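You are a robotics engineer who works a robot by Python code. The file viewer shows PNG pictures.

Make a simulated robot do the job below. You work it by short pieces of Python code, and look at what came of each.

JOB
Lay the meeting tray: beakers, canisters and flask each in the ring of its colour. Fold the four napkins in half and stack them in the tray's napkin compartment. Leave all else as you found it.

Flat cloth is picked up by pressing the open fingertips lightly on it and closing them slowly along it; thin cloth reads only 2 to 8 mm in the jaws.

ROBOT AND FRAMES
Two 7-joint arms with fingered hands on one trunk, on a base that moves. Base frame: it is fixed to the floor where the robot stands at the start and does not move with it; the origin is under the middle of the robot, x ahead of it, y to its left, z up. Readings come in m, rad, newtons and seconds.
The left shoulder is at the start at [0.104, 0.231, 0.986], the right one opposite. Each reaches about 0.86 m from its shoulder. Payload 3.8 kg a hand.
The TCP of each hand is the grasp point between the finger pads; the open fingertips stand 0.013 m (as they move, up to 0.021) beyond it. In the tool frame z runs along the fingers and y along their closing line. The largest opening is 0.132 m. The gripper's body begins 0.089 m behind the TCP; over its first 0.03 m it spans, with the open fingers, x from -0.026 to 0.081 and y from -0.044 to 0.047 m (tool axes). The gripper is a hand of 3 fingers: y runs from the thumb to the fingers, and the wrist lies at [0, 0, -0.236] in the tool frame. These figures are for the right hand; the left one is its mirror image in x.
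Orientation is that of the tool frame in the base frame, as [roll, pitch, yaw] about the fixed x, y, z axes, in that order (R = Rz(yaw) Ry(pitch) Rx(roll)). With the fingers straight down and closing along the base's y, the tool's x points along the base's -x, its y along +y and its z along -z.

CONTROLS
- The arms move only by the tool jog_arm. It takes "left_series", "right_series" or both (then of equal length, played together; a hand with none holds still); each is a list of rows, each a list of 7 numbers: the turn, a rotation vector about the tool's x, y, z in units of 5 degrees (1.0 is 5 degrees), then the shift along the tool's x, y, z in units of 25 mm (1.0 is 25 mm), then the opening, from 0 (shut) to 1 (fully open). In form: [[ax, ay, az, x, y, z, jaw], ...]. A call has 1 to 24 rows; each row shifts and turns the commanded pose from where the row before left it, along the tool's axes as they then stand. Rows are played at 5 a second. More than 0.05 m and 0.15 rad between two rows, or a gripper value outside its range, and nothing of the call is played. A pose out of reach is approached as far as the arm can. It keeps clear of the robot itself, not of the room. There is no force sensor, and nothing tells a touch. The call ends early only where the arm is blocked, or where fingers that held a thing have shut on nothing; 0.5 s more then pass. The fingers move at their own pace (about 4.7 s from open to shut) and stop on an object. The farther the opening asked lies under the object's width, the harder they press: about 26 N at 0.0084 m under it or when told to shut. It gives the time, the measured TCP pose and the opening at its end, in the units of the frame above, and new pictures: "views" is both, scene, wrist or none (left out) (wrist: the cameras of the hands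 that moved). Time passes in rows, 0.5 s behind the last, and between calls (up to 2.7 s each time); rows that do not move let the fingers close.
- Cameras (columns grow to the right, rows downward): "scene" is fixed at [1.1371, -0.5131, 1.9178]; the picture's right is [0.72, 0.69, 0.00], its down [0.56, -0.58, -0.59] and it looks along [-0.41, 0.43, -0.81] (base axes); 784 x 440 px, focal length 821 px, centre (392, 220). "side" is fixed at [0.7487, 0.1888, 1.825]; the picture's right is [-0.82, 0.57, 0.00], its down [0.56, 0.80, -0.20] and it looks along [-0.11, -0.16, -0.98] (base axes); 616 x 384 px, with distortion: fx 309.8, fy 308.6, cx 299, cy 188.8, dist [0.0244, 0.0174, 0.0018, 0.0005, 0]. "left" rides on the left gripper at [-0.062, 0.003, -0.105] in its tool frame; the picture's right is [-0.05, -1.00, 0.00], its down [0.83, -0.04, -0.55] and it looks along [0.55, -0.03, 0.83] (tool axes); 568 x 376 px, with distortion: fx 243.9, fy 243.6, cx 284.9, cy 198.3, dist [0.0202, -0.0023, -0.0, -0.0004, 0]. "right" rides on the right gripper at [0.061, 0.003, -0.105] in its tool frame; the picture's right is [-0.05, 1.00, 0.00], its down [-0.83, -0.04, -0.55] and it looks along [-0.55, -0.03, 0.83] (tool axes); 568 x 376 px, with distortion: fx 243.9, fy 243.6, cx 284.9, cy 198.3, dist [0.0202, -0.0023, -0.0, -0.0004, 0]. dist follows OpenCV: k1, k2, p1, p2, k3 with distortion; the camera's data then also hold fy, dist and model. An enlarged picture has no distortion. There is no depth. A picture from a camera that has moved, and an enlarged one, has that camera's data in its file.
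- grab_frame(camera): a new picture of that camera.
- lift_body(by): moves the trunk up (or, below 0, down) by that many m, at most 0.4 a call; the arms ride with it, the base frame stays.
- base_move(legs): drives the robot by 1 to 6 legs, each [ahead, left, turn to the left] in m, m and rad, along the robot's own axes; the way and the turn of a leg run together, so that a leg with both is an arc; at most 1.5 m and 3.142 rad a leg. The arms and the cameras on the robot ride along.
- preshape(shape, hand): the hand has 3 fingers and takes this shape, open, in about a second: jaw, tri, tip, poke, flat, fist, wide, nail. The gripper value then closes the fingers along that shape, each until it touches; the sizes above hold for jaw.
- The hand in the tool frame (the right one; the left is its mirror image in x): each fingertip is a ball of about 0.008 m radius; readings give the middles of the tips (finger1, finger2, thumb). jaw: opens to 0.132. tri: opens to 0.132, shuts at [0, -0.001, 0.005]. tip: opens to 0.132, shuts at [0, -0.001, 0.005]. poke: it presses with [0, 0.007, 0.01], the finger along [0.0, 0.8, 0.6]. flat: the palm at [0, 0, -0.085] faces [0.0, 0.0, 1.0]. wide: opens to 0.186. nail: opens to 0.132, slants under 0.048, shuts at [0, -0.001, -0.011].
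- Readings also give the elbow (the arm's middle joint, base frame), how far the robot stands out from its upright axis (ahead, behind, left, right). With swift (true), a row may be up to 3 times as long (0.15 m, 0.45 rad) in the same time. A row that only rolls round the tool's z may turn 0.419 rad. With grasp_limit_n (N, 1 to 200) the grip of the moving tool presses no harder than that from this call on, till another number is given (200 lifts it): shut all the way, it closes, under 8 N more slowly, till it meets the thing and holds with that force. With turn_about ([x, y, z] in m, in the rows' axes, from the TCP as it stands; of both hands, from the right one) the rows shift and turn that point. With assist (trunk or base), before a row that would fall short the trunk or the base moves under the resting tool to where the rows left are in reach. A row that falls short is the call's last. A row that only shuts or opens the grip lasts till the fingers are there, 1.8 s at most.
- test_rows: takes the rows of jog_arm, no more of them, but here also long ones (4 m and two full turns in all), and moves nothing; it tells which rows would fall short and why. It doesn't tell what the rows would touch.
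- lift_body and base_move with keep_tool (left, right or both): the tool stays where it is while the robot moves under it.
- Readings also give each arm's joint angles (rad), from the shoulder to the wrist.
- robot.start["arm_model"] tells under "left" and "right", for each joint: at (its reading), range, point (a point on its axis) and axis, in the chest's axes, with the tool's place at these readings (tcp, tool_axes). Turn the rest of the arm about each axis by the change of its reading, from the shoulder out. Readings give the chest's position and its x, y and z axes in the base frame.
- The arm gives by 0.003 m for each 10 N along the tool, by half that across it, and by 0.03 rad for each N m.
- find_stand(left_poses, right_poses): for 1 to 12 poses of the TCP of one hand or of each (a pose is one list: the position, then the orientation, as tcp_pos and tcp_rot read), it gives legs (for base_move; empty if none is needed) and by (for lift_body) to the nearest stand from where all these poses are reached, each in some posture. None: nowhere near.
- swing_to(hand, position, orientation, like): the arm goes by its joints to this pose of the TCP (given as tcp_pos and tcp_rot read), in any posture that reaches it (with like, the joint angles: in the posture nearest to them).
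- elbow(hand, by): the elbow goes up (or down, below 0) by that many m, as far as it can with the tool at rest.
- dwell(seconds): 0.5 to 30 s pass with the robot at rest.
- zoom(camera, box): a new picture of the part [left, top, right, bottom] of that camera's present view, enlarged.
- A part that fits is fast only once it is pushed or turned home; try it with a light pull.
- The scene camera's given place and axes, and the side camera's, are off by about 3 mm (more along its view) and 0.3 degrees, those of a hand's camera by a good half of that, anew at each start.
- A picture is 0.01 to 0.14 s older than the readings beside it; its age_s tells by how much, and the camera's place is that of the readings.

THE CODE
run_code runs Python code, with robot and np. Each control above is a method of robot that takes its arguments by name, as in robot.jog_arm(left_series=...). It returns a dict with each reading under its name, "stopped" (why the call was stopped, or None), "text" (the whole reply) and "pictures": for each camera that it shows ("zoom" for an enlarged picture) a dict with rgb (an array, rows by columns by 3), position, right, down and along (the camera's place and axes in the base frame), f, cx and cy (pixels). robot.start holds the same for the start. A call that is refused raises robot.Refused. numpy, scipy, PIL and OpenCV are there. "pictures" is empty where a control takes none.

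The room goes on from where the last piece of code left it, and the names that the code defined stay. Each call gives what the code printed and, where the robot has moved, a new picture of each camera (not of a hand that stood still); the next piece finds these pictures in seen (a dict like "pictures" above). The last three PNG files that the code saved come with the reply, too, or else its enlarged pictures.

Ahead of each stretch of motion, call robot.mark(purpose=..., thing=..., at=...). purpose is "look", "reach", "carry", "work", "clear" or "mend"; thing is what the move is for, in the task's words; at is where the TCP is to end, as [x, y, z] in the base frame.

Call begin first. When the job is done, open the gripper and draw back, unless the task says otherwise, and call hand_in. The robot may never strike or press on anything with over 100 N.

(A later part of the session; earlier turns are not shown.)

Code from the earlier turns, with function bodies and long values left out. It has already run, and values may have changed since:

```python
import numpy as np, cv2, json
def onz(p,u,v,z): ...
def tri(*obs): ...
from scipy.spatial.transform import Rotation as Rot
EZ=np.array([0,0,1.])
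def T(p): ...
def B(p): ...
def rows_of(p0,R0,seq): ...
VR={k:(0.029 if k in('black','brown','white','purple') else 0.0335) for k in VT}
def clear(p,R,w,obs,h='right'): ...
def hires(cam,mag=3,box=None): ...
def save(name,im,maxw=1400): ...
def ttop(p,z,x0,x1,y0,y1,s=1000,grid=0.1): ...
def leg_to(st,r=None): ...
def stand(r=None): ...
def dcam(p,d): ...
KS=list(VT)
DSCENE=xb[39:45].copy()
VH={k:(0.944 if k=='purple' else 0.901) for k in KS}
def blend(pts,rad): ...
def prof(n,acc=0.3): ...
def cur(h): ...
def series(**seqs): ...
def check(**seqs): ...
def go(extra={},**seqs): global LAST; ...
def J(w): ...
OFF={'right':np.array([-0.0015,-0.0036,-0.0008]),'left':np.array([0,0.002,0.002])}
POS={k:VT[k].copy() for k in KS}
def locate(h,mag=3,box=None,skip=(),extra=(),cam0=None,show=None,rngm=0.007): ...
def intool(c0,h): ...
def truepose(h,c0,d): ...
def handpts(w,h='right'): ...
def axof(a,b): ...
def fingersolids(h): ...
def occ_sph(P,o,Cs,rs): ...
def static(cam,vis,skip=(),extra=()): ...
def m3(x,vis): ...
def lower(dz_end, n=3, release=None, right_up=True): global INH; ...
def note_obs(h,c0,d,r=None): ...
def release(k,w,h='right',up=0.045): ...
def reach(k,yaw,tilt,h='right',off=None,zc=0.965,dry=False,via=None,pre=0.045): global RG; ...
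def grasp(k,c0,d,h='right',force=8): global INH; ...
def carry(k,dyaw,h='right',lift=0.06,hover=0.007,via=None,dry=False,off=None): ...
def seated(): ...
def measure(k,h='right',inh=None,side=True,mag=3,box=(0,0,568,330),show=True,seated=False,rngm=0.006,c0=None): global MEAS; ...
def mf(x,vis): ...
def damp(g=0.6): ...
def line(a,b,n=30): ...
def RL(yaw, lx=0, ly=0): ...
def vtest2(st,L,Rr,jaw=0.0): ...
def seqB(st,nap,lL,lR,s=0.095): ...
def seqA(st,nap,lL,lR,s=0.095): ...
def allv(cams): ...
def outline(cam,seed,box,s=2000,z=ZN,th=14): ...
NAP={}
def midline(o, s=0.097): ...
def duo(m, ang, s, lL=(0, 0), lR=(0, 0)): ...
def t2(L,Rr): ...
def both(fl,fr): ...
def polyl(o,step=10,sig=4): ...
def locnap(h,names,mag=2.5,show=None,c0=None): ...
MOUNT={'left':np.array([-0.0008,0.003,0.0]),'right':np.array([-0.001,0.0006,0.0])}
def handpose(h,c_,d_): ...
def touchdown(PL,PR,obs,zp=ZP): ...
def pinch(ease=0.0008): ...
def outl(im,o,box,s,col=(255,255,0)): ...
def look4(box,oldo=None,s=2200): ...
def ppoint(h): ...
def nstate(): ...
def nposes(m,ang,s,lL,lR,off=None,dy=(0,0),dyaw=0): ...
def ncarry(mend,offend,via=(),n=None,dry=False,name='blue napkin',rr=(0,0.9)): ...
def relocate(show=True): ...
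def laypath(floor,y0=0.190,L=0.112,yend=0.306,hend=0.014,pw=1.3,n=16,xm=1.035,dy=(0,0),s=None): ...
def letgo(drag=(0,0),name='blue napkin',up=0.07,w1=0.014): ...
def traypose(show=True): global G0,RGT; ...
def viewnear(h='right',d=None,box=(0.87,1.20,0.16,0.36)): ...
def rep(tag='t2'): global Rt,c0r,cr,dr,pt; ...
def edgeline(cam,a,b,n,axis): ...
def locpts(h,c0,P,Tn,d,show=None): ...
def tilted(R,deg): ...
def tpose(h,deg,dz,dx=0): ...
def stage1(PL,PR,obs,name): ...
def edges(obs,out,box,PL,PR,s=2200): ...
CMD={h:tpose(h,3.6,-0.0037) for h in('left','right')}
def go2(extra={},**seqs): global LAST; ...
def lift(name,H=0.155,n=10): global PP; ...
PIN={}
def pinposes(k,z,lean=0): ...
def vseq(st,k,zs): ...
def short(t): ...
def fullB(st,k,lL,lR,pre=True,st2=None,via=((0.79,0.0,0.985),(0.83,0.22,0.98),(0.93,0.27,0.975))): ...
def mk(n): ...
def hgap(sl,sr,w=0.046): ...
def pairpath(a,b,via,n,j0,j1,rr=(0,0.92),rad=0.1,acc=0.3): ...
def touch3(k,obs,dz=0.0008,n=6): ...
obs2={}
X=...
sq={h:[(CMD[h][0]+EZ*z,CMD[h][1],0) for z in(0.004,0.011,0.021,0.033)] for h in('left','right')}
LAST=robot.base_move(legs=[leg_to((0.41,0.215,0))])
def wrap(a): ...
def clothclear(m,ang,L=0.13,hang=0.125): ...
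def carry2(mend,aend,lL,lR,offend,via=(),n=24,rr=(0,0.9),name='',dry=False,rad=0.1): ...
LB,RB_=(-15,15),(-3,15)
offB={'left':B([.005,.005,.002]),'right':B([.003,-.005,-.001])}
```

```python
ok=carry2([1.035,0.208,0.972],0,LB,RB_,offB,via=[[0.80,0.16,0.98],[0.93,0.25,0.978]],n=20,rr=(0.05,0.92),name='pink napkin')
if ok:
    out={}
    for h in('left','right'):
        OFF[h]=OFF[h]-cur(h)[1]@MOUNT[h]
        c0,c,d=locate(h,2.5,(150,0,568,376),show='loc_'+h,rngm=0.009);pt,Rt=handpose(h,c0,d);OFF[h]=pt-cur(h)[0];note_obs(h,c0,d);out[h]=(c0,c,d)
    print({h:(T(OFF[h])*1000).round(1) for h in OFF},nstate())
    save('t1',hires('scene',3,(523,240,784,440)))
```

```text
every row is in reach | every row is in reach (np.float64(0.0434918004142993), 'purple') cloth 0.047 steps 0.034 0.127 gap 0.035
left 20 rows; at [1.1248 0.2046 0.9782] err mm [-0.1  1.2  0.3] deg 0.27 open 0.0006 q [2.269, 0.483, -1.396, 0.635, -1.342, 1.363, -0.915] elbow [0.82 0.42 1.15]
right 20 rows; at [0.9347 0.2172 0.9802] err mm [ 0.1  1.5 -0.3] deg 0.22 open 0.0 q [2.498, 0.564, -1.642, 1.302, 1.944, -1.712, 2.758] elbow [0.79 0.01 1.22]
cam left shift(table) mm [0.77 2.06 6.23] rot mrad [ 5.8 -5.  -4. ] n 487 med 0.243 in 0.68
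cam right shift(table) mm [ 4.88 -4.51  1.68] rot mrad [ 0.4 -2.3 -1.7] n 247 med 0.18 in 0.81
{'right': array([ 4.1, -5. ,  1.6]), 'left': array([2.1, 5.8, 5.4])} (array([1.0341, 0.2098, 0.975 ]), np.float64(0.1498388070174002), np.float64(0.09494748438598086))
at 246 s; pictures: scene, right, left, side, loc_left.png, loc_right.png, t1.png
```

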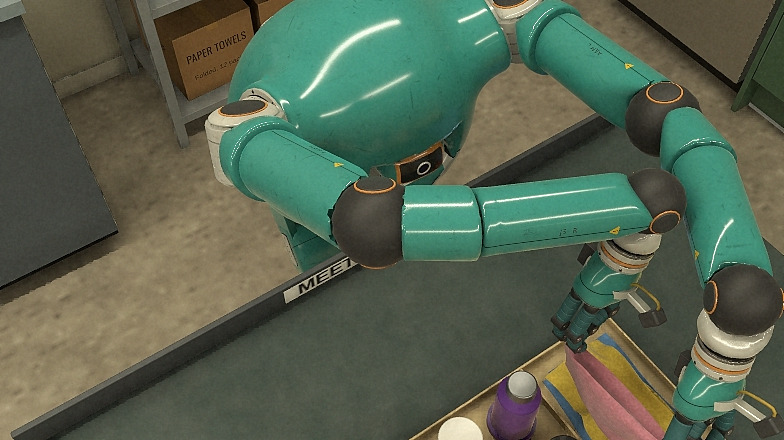

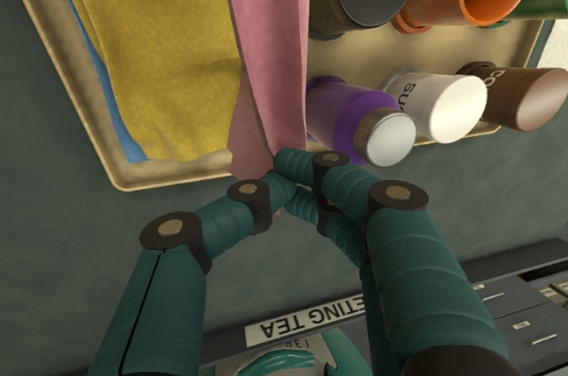

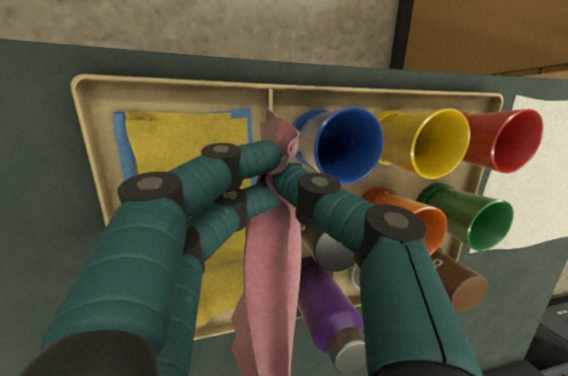

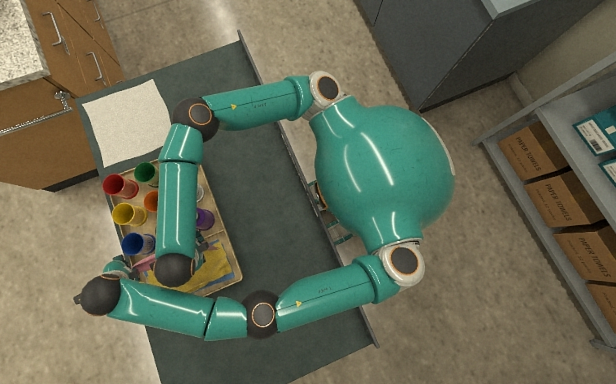

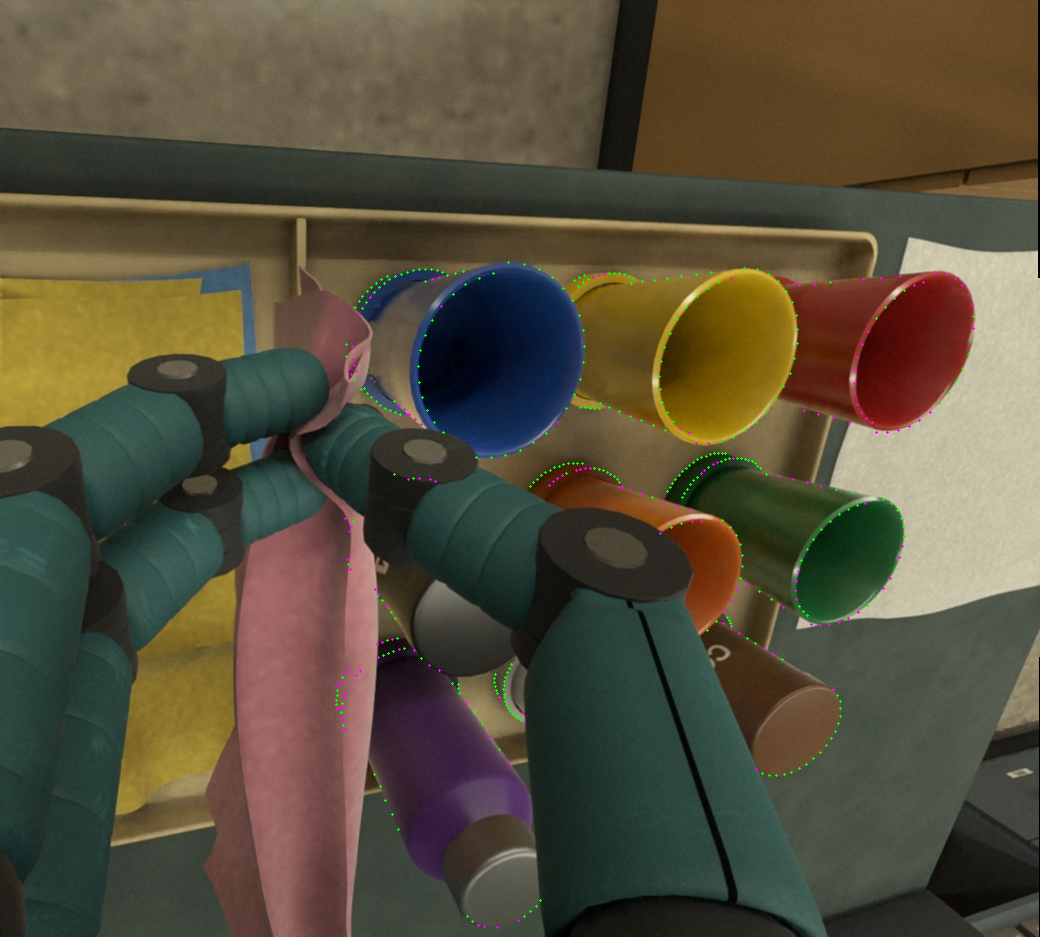

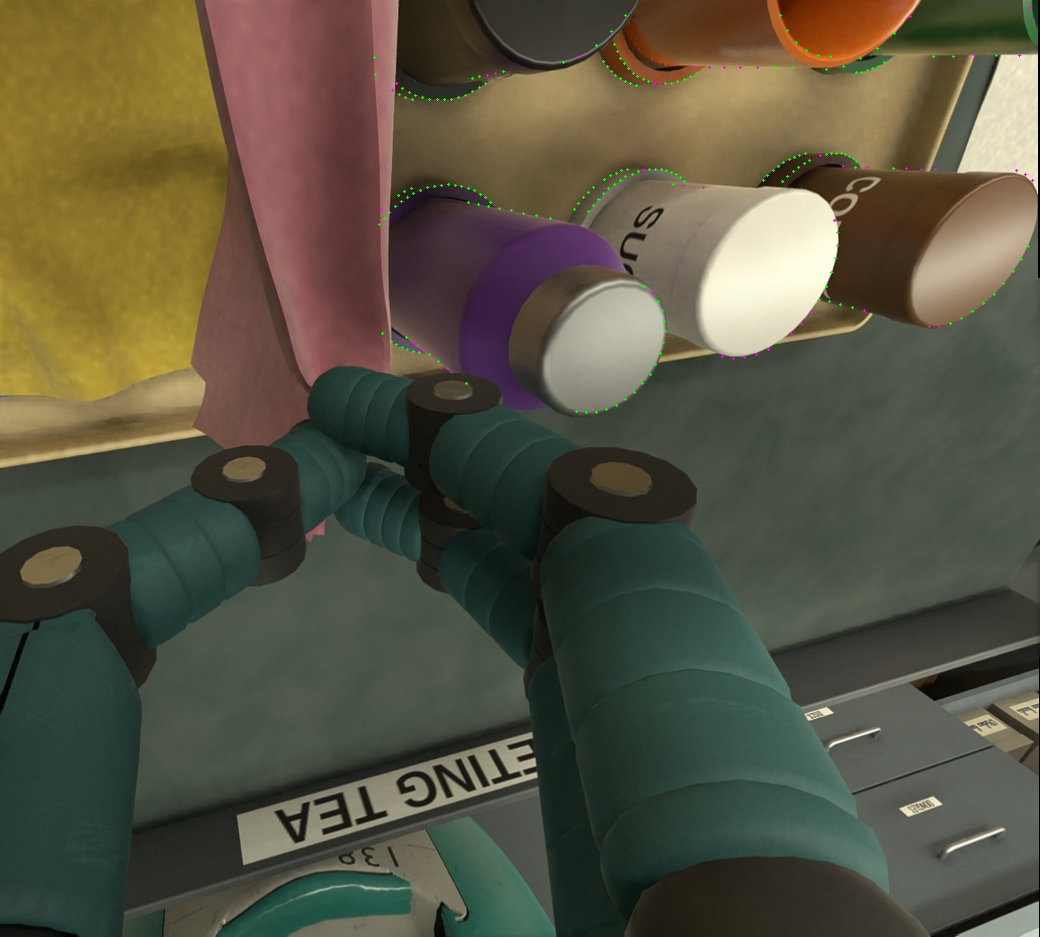

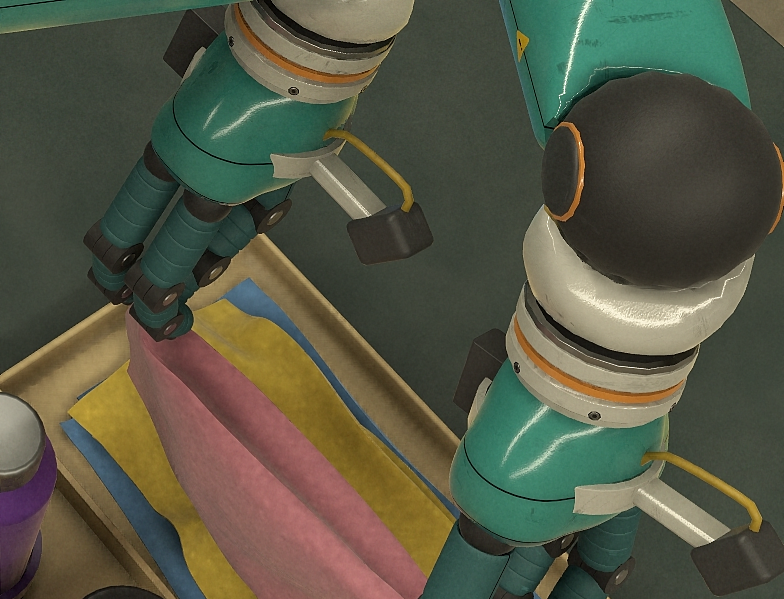

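```python
def laypath2(floor,aend,lL,lR,y0=0.192,L=0.114,yend=0.31,hend=0.021,pw=1.3,n=17,xm=1.035,s=0.0975):
    m0,a0,s0=nstate();a0=aend+wrap(a0-aend)
    pts=[m0,np.array([xm,y0,floor+L+0.008])];W=yend-y0
    for u in np.linspace(0,1,60)[3:]:
        z=(1-u**pw)**(1/pw);pts.append(np.array([xm,y0+W*u,floor+hend+(L-hend)*z]))
    C=np.array(pts);Ls=np.r_[0,np.cumsum(np.linalg.norm(np.diff(C,axis=0),axis=1))];sl=[];sr=[]
    for t in prof(n,0.2):
        m=np.array([np.interp(t*Ls[-1],Ls,C[:,i]) for i in range(3)]);w=min(1,t*4)
        a,b=nposes(m,a0+(aend-a0)*w,s0+(s-s0)*w,lL,lR);sl.append(a+(0,));sr.append(b+(0,))
    t=check(left=sl,right=sr);cl=min((clear(pp+OFF[h],RR_,0.01,POS,h) for h,sq in(('left',sl),('right',sr)) for pp,RR_,jj in sq),key=lambda x:x[0]);print(t,cl)
    return sl,sr,('every row' in t and cl[0]>0.01)
def relocB(show=False):
    out={}
    for h in('left','right'):
        OFF[h]=OFF[h]-cur(h)[1]@MOUNT[h]
        c0,c,d=locate(h,2.5,(150,0,568,376),show='loc_'+h if show else None,rngm=0.008);pt,Rt=handpose(h,c0,d);OFF[h]=pt-cur(h)[0];note_obs(h,c0,d);out[h]=(c0,c,d)
    print({h:(T(OFF[h])*1000).round(1) for h in OFF},nstate());return out
def views(out,z=0.83):
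    save('t1',np.hstack([hires('left',1.25)['rgb'][:460],hires('right',1.25)['rgb'][:460]]))
    save('t2',hires('scene',3,(523,290,784,440)))
    box=(0.87,1.20,0.16,0.36);save('t3',np.hstack([ttop(x,z,*box,2300,0.02) for x in(dcam(hires('scene',5,(520,300,740,440)),DSCENE),dcam(hires('left',2.5),out['left'][2]),dcam(hires('right',2.5),out['right'][2]))]))
sl,sr,ok=laypath2(0.829,0,LB,RB_)
if ok:
    go(left=sl,right=sr);out=relocB();views(out)
```

```text
every row is in reach (np.float64(0.01988135549700544), 'purple')
left 17 rows; at [1.1278 0.3046 0.8526] err mm [-0.5  0.   0.1] deg 0.54 open 0.0006 q [2.012, 0.761, -1.422, 0.997, -1.408, 1.143, -0.895] elbow [0.82 0.53 1.09]
right 17 rows; at [0.9333 0.3177 0.8562] err mm [0.3 0.  0.3] deg 0.49 open 0.0 q [2.33, 0.199, -1.682, 1.005, 1.84, -1.581, 2.806] elbow [0.79 0.11 1.14]
cam left shift(table) mm [3.07 3.07 2.71] rot mrad [ 2.7  0.5 -3.9] n 227 med 0.082 in 0.93
cam right shift(table) mm [ 7.72 -3.   -0.27] rot mrad [-5.7  0.3 -0.2] n 93 med 0.076 in 0.94
{'right': array([ 6.7, -4.2, -0. ]), 'left': array([3.7, 6.4, 2.1])} (array([1.0371, 0.3107, 0.8477]), np.float64(359.9392536488135), np.float64(0.09656196639574771))
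at 250 s; pictures: scene, right, left, side, t1.png, t2.png, t3.png
```

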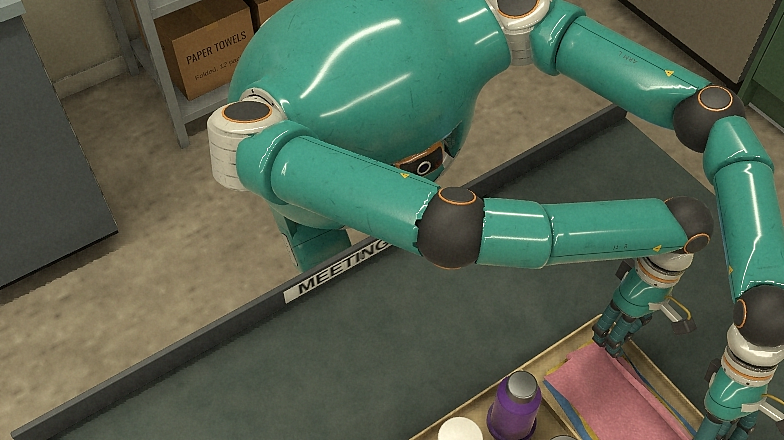

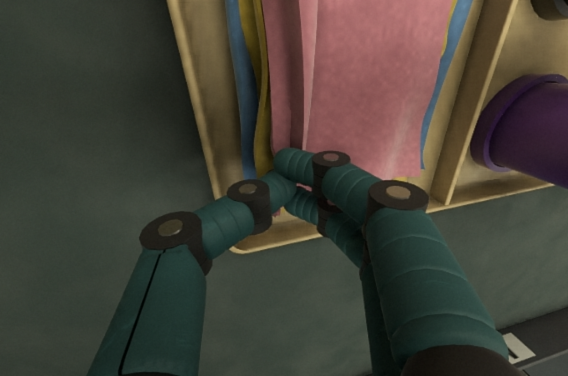

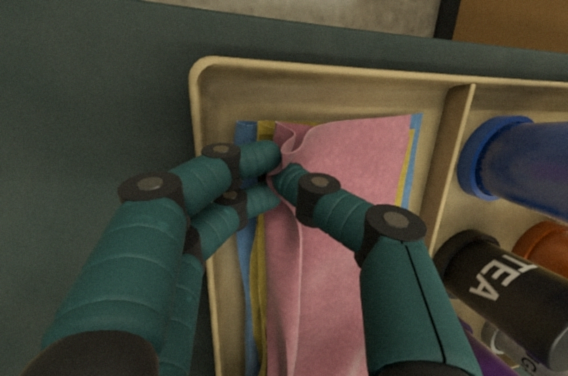

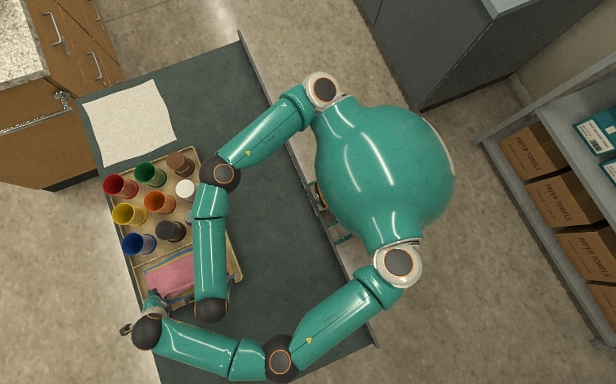

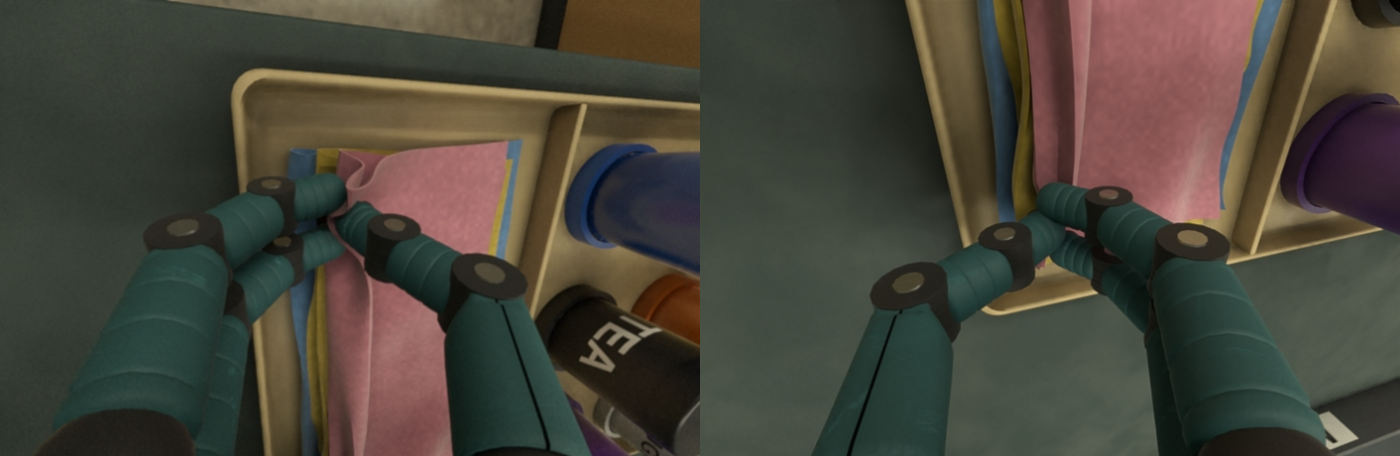

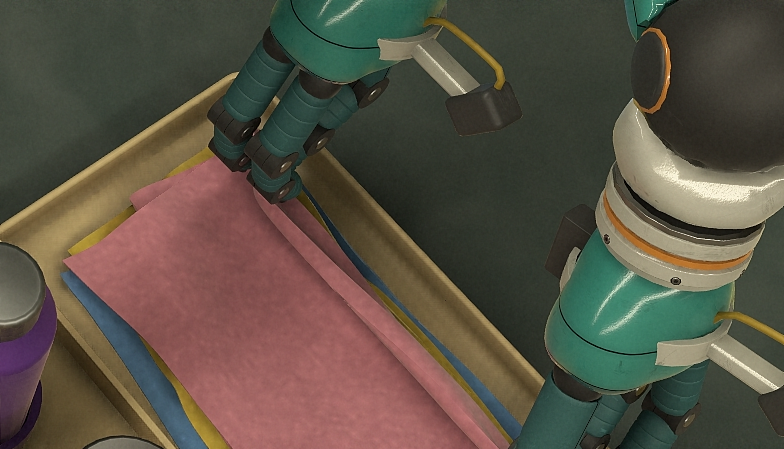

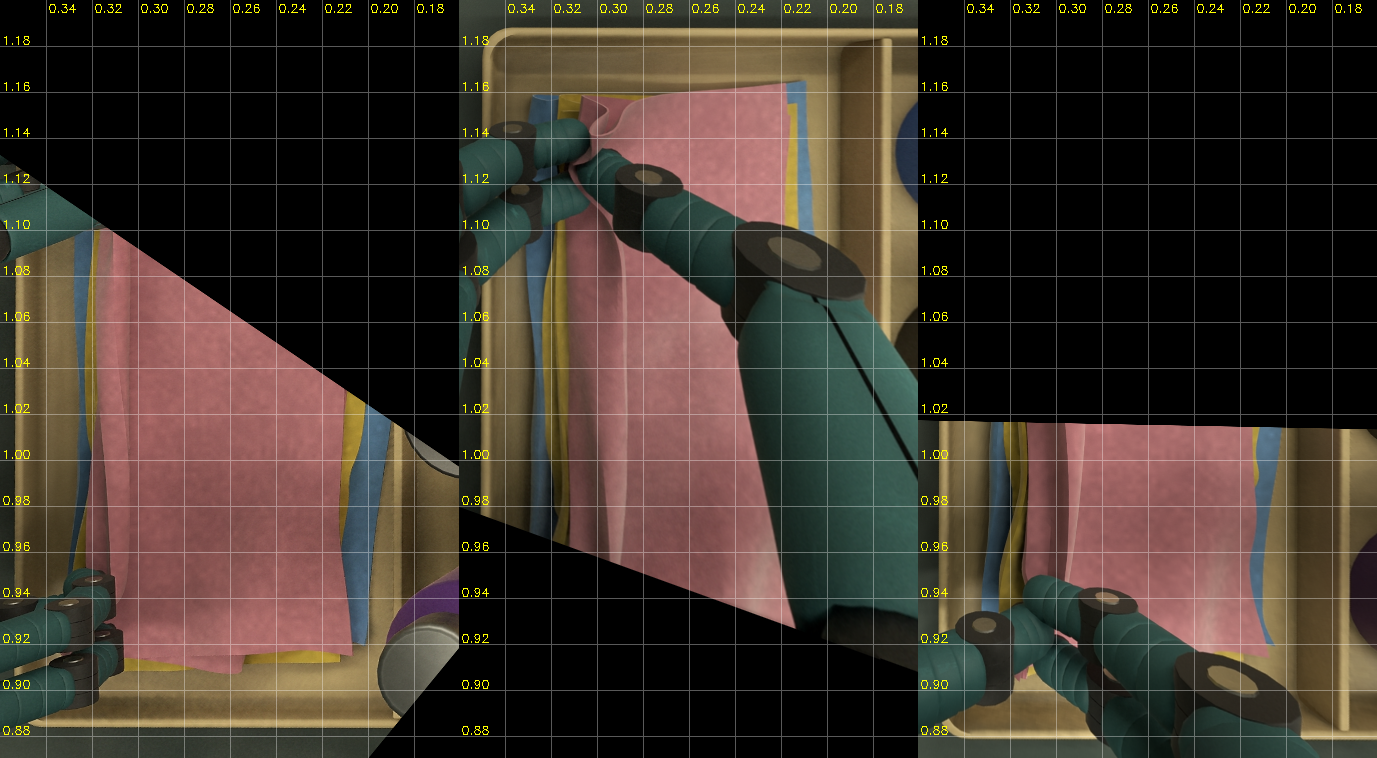

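```python
z=robot.zoom(camera='scene',box=[535,335,625,400])['pictures']['zoom'];save('t1',cv2.resize(z['rgb'],None,fx=1.6,fy=1.6,interpolation=cv2.INTER_CUBIC))
z2=robot.zoom(camera='side',box=[165,235,250,295])['pictures']['zoom'];save('t2',cv2.resize(z2['rgb'],None,fx=1.8,fy=1.8,interpolation=cv2.INTER_CUBIC))
z3=robot.zoom(camera='right',box=[300,100,470,215])['pictures']['zoom'];save('t3',cv2.resize(z3['rgb'],None,fx=1.8,fy=1.8,interpolation=cv2.INTER_CUBIC))
```

```text
at 250 s; pictures: t1.png, t2.png, t3.png
```

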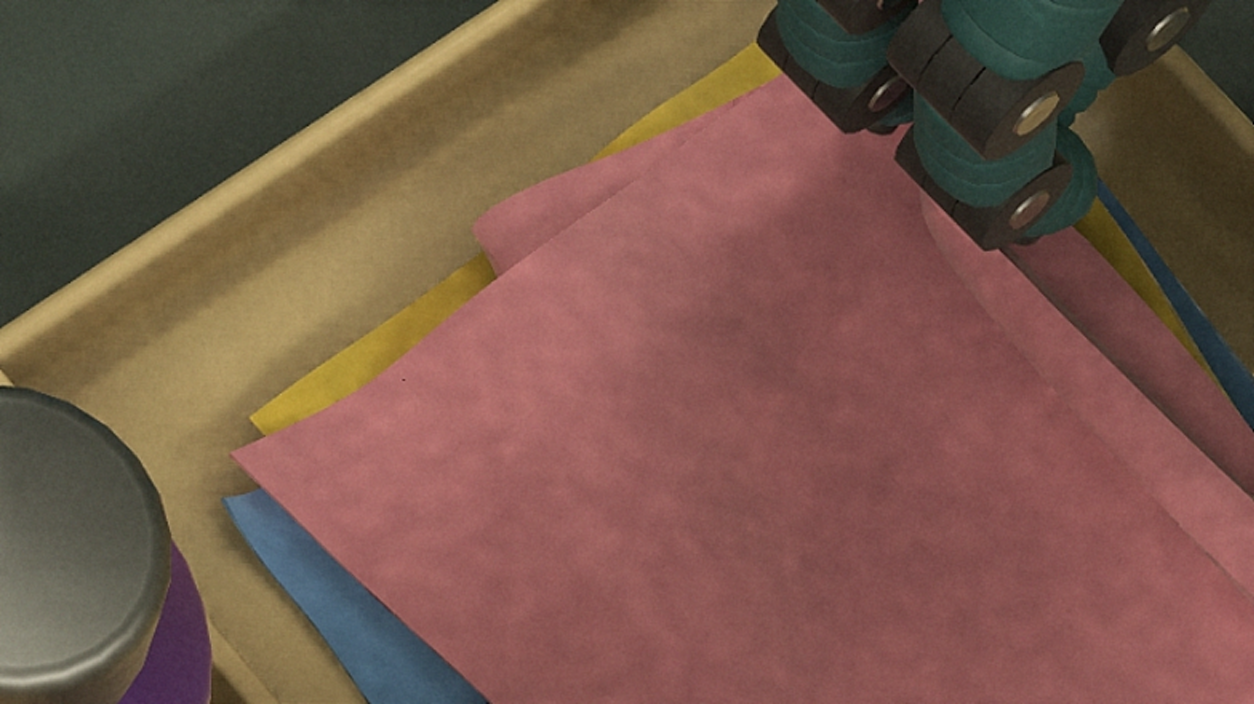

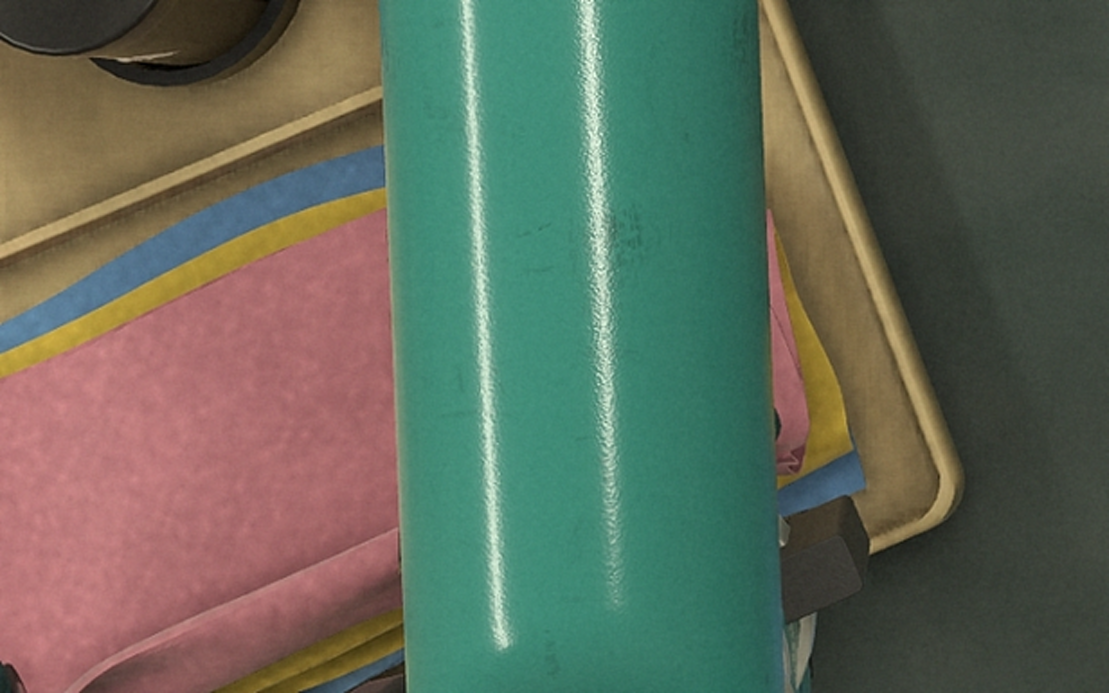

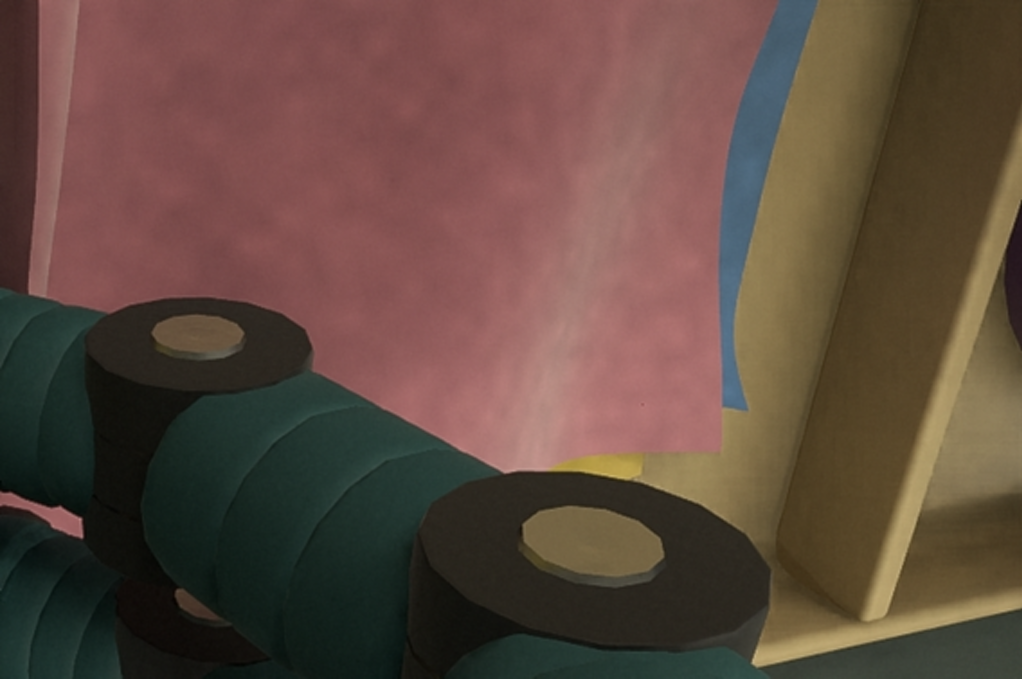

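```python
def mpath(C,l0,l1,n,aend=0,s=None,acc=0.25,lr=(0,1)):
    m0,a0,s0=nstate();a0=aend+wrap(a0-aend);s=s or s0;C=np.array(C);Ls=np.r_[0,np.cumsum(np.linalg.norm(np.diff(C,axis=0),axis=1))];sl=[];sr=[];l0=np.array(l0,float);l1=np.array(l1,float)
    for t in prof(n,acc):
        m=np.array([np.interp(t*Ls[-1],Ls,C[:,i]) for i in range(3)]);w=min(1,t*4);u=np.clip((t-lr[0])/(lr[1]-lr[0]),0,1);l=l0+(l1-l0)*u
        a,b=nposes(m,a0+(aend-a0)*w,s0+(s-s0)*w,l[0],l[1]);sl.append(a+(0,));sr.append(b+(0,))
    t=check(left=sl,right=sr);cl=min((clear(pp+OFF[h],RR_,0.01,POS,h) for h,sq in(('left',sl),('right',sr)) for pp,RR_,jj in sq),key=lambda x:x[0]);print(t[:400],cl,'gap',hgap(sl,sr,0.01).min())
    return sl,sr,('every row' in t and cl[0]>0.01)
L15=[LB,RB_];L30=[(-15,28),(-3,30)]
m0=nstate()[0]
C=blend([m0,[1.035,0.25,0.925],[1.035,0.19,0.962]],0.05)
sl,sr,ok=mpath(C,L15,L30,11,s=0.0975)
if ok:
    robot.mark(purpose='mend',thing='pink napkin',at=sr[-1][0].tolist())
    go(left=sl,right=sr);out=relocB()
    zs=dcam(hires('scene',5,(520,300,740,440)),DSCENE);zl=dcam(hires('left',2),out['left'][2]);zr=dcam(hires('right',2),out['right'][2])
    save('t1',zs);save('t2',zl);save('t3',zr);print(zs['rgb'].shape,zl['rgb'].shape,T(zl['position']),T(zr['position']))
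```

```text
every row is in reach (np.float64(0.02713774003548304), 'purple') gap 0.039
left 11 rows; at [1.1267 0.1849 0.9667] err mm [-0.1 -0.9 -0.8] deg 0.27 open 0.0006 q [2.168, 0.55, -1.286, 0.723, -1.272, 1.236, -0.935] elbow [0.82 0.45 1.12]
right 11 rows; at [0.9312 0.1977 0.9693] err mm [ 0.8 -1.   0.7] deg 0.46 open 0.0 q [2.585, 0.419, -1.874, 1.222, 2.011, -1.777, 2.704] elbow [0.78 0.06 1.23]
cam left shift(table) mm [1.38 2.17 6.55] rot mrad [ 7.3 -4.4 -6.4] n 374 med 0.262 in 0.65
cam right shift(table) mm [ 5.02 -3.89  2.37] rot mrad [ 2.5  1.2 -3.6] n 188 med 0.179 in 0.79
{'right': array([ 3.7, -4. ,  2.6]), 'left': array([2.5, 5.9, 4.9])} (array([1.0332, 0.1889, 0.9646]), np.float64(359.8195755256985), np.float64(0.09789606697315271))
(700, 1100, 3) (754, 1134, 3) [1.1631 0.2403 1.0764] [0.9932 0.245  1.0661]
at 253 s; pictures: scene, right, left, side, t1.png, t2.png, t3.png
```

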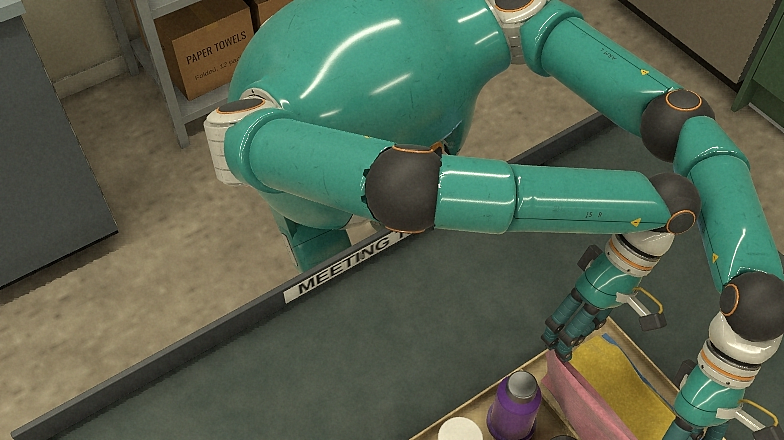

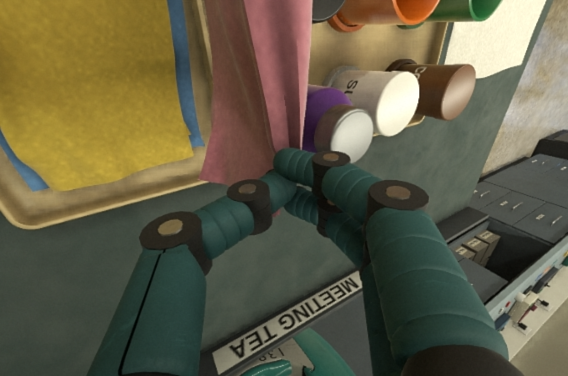

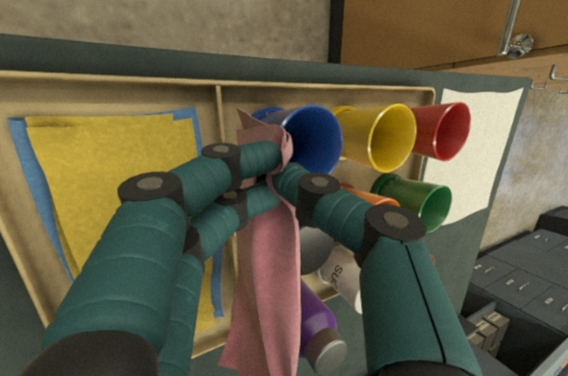

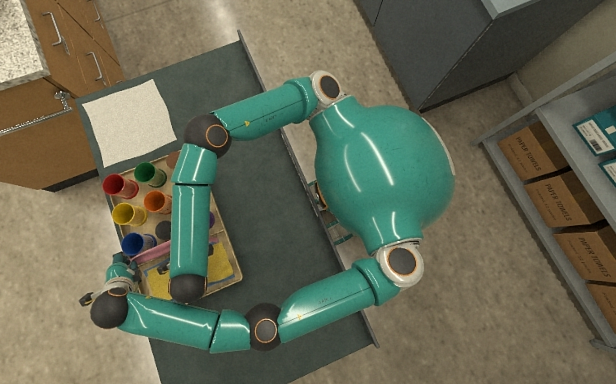

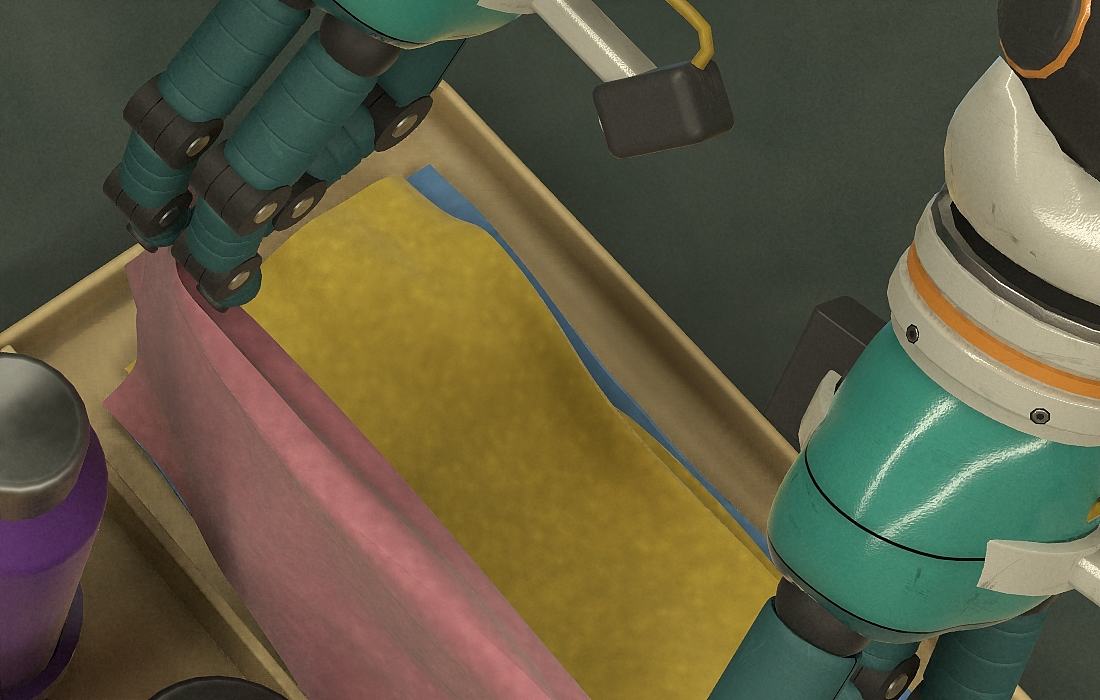

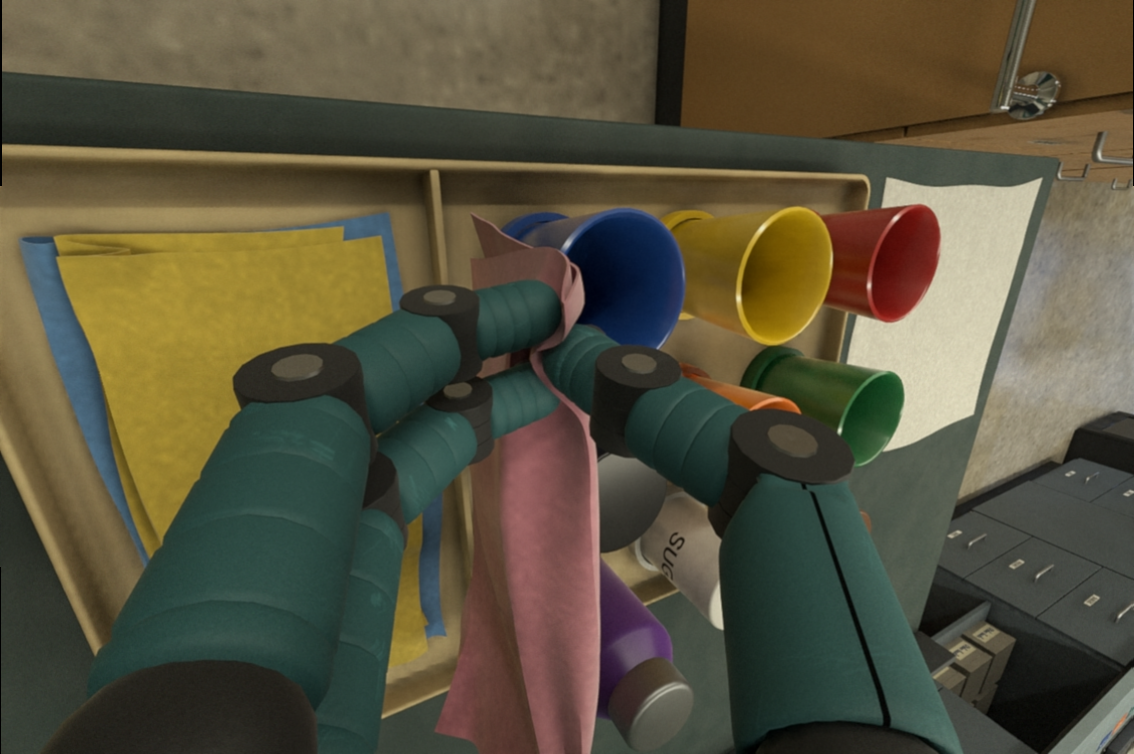

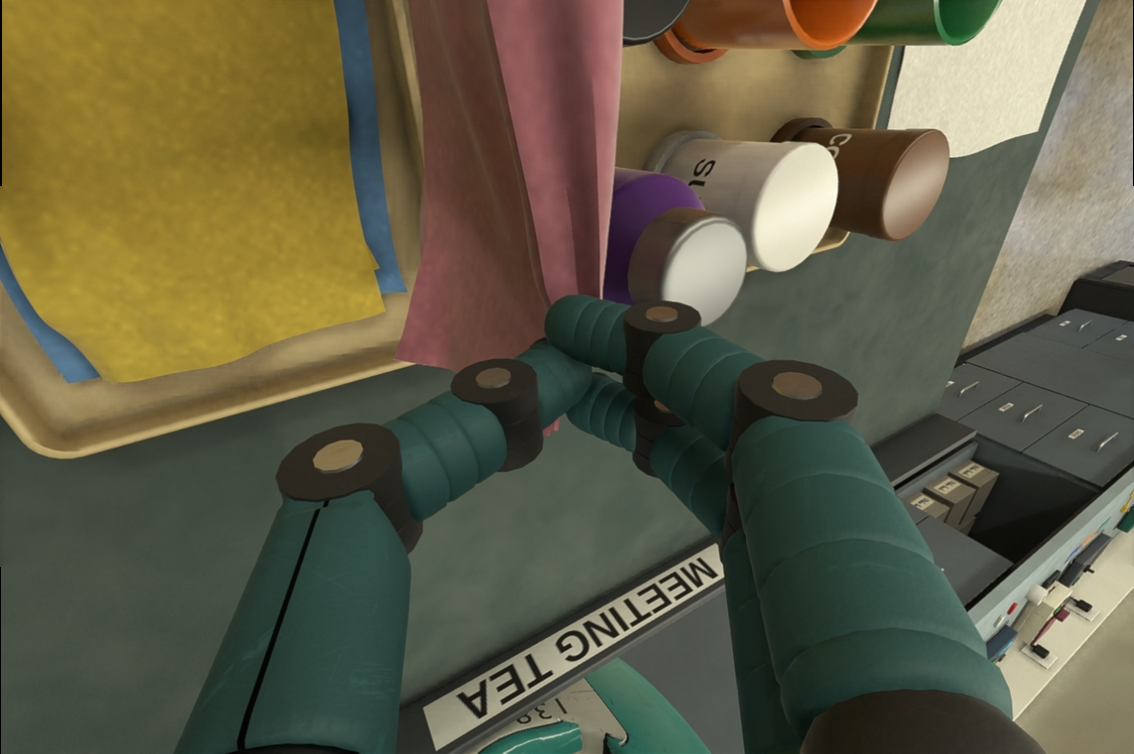

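```python
for n,o in dict(lownear=((zr,396,358),(zl,436,731)),yelhem=((zr,385,311),(zl,428,651)),yelhem2=((zr,385,311),(zs,124,372)),bluehem=((zr,406,292),(zl,445,636)),yelcrest=((zr,115,382),(zs,395,177)),bluefold=((zr,68,383),(zs,430,165))).items():
    X,e=tri(*o);print(n,T(X),e)
print('upper near',[T(onz(zs,104,402,z)) for z in(0.845,0.85,0.855,0.86)])
print('lower hem',[T(onz(zr,u,v,0.862)) for u,v in((410,305),(422,230),(423,130),(415,60),(407,2))])
print('far corners',[T(onz(zl,u,v,0.858)) for u,v in((471,213),(471,258))])
z=robot.zoom(camera='right',box=[0,110,150,210])['pictures']['zoom'];save('t1',cv2.resize(z['rgb'],None,fx=1.8,fy=1.8,interpolation=cv2.INTER_CUBIC))
z=robot.zoom(camera='side',box=[185,245,255,295])['pictures']['zoom'];save('t2',cv2.resize(z['rgb'],None,fx=1.6,fy=1.6,interpolation=cv2.INTER_CUBIC))
```

```text
lownear [0.9099 0.2229 0.8806] [0.0, 0.0]
yelhem [0.9112 0.2158 0.8285] [0.0001, 0.0001]
yelhem2 [0.91   0.215  0.8218] [0.0011, 0.0011]
bluehem [0.918  0.2044 0.8288] [0.0, 0.0]
yelcrest [0.9081 0.3217 0.8261] [0.0011, 0.0011]
bluefold [0.9085 0.3383 0.8165] [0.0009, 0.0009]
upper near [array([0.9215, 0.1939, 0.845 ]), array([0.9229, 0.1917, 0.85  ]), array([0.9243, 0.1896, 0.855 ]), array([0.9256, 0.1875, 0.86  ])]
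lower hem [array([0.9228, 0.2097, 0.862 ]), array([0.9513, 0.1984, 0.862 ]), array([0.9855, 0.1906, 0.862 ]), array([1.0066, 0.1888, 0.862 ]), array([1.0223, 0.1879, 0.862 ])]
far corners [array([1.1643, 0.1747, 0.858 ]), array([1.1459, 0.1763, 0.858 ])]
at 253 s; pictures: t1.png, t2.png
```

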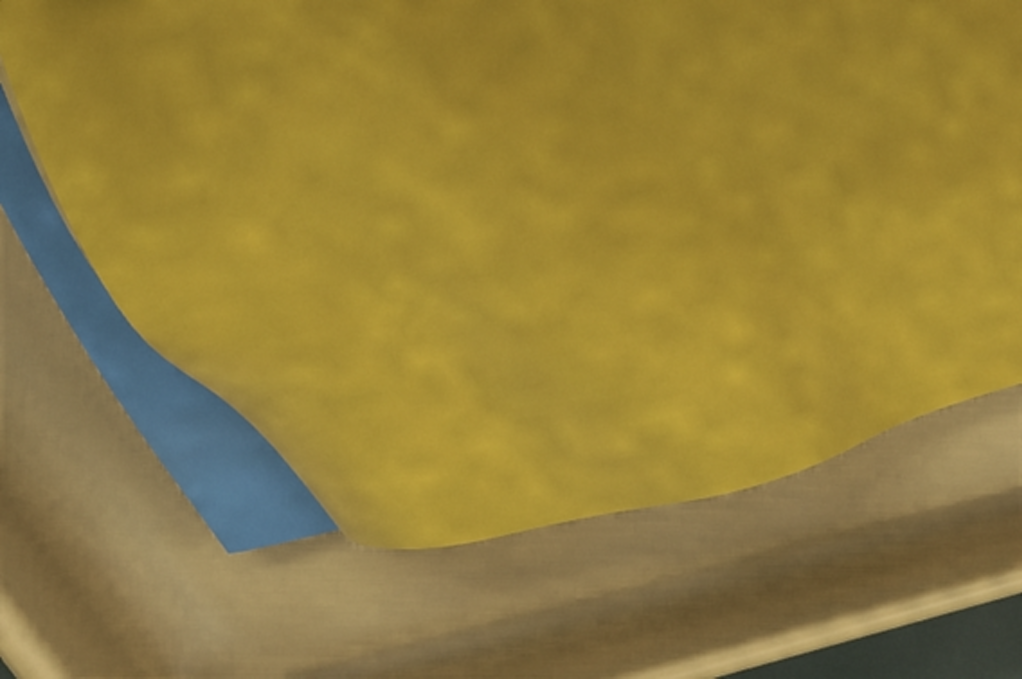

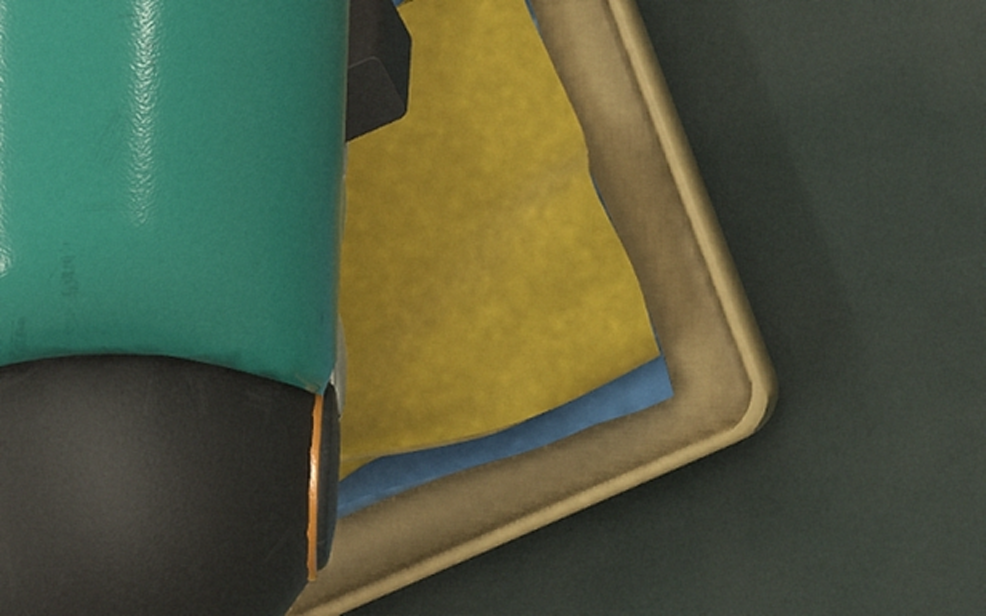

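```python
def arc(floor,y0,yend,L=0.114,hend=0.018,pw=1.3,xm=1.035):
    pts=[np.array([xm,y0,floor+L+0.008])]
    for u in np.linspace(0,1,60)[3:]:
        pts.append(np.array([xm,y0+(yend-y0)*u,floor+hend+(L-hend)*(1-u**pw)**(1/pw)]))
    return pts
for LN in([(-15,5),(-3,3)],[(-18,3),(-6,0)],[(-20,0),(-8,0)],[(-22,-3),(-10,-3)]):
    ps=[nposes(m,0,0.0975,*LN) for m in[[1.035,0.335,0.968]]+arc(0.829,0.335,0.218)[::8]+[[1.035,0.218,0.845],[1.035,0.235,0.93]]]
    sl=[x[0]+(0,) for x in ps];sr=[x[1]+(0,) for x in ps]
    print(LN,check(left=sl,right=sr)[:330],min((clear(pp+OFF[h],RR_,0.025,POS,h) for h,sq in(('left',sl),('right',sr)) for pp,RR_,jj in sq),key=lambda x:x[0]),hgap(sl,sr,0.01).min())
```

```text
[(-15, 5), (-3, 3)] every row is in reach (np.float64(0.015971029050315694), 'blue') 0.038
[(-18, 3), (-6, 0)] every row is in reach (np.float64(0.013063129969342212), 'purple') 0.036
[(-20, 0), (-8, 0)] every row is in reach (np.float64(0.011361753702653498), 'blue') 0.036
[(-22, -3), (-10, -3)] every row is in reach (np.float64(0.00892405043403008), 'blue') 0.032
at 253 s; pictures: scene, side
```

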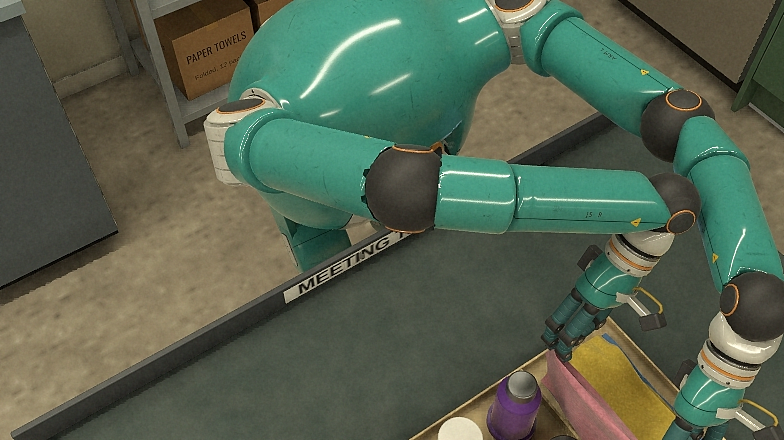

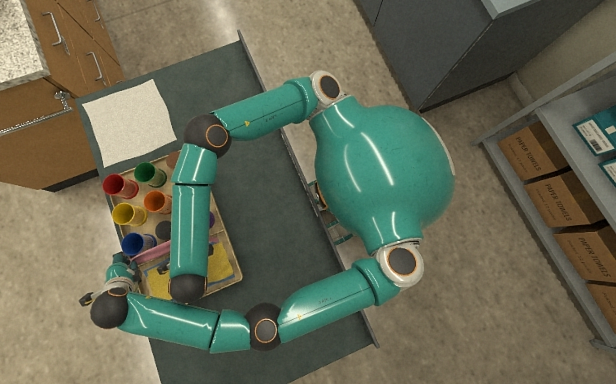

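```python
LN=[(-15,5),(-3,3)]
m0=nstate()[0];C=blend([m0,[1.035,0.33,0.968],[1.035,0.366,0.952]],0.05)
sl,sr,ok=mpath(C,L30,LN,10,s=0.0975,acc=0.4)
if ok:
    go(left=sl,right=sr);out=relocB()
    zl=dcam(hires('left',2),out['left'][2]);zr=dcam(hires('right',2),out['right'][2])
    save('t1',hires('scene',3,(523,240,784,440)));save('t2',zl);save('t3',zr);print(T(zl['position']),T(zr['position']))
```

```text
every row is in reach (np.float64(0.032408613281012785), 'purple') gap 0.038
left 10 rows; at [1.1279 0.3597 0.9558] err mm [-0.1  0.5  0.8] deg 0.33 open 0.0006 q [2.22, 0.81, -1.491, 0.939, -1.403, 1.391, -0.948] elbow [0.81 0.53 1.15]
right 10 rows; at [0.9341 0.3718 0.9571] err mm [ 0.7  0.8 -0.3] deg 0.42 open 0.0 q [2.519, 0.194, -1.677, 0.864, 2.073, -1.543, 2.7] elbow [0.77 0.13 1.19]
cam left shift(table) mm [2.33 3.25 3.02] rot mrad [ 1.3  2.1 -2.5] n 313 med 0.102 in 0.92
cam right shift(table) mm [ 7.08 -2.83  0.76] rot mrad [-3.9 -2.2  1. ] n 108 med 0.067 in 1.0
{'right': array([ 6.3, -3.9,  0.6]), 'left': array([2.9, 6.5, 3. ])} (array([1.0369, 0.367 , 0.9504]), np.float64(0.08616127093191116), np.float64(0.09597095553359815))
[1.1617 0.3746 1.0749] [0.9963 0.3711 1.066 ]
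at 256 s; pictures: scene, right, left, side, t1.png, t2.png, t3.png
```

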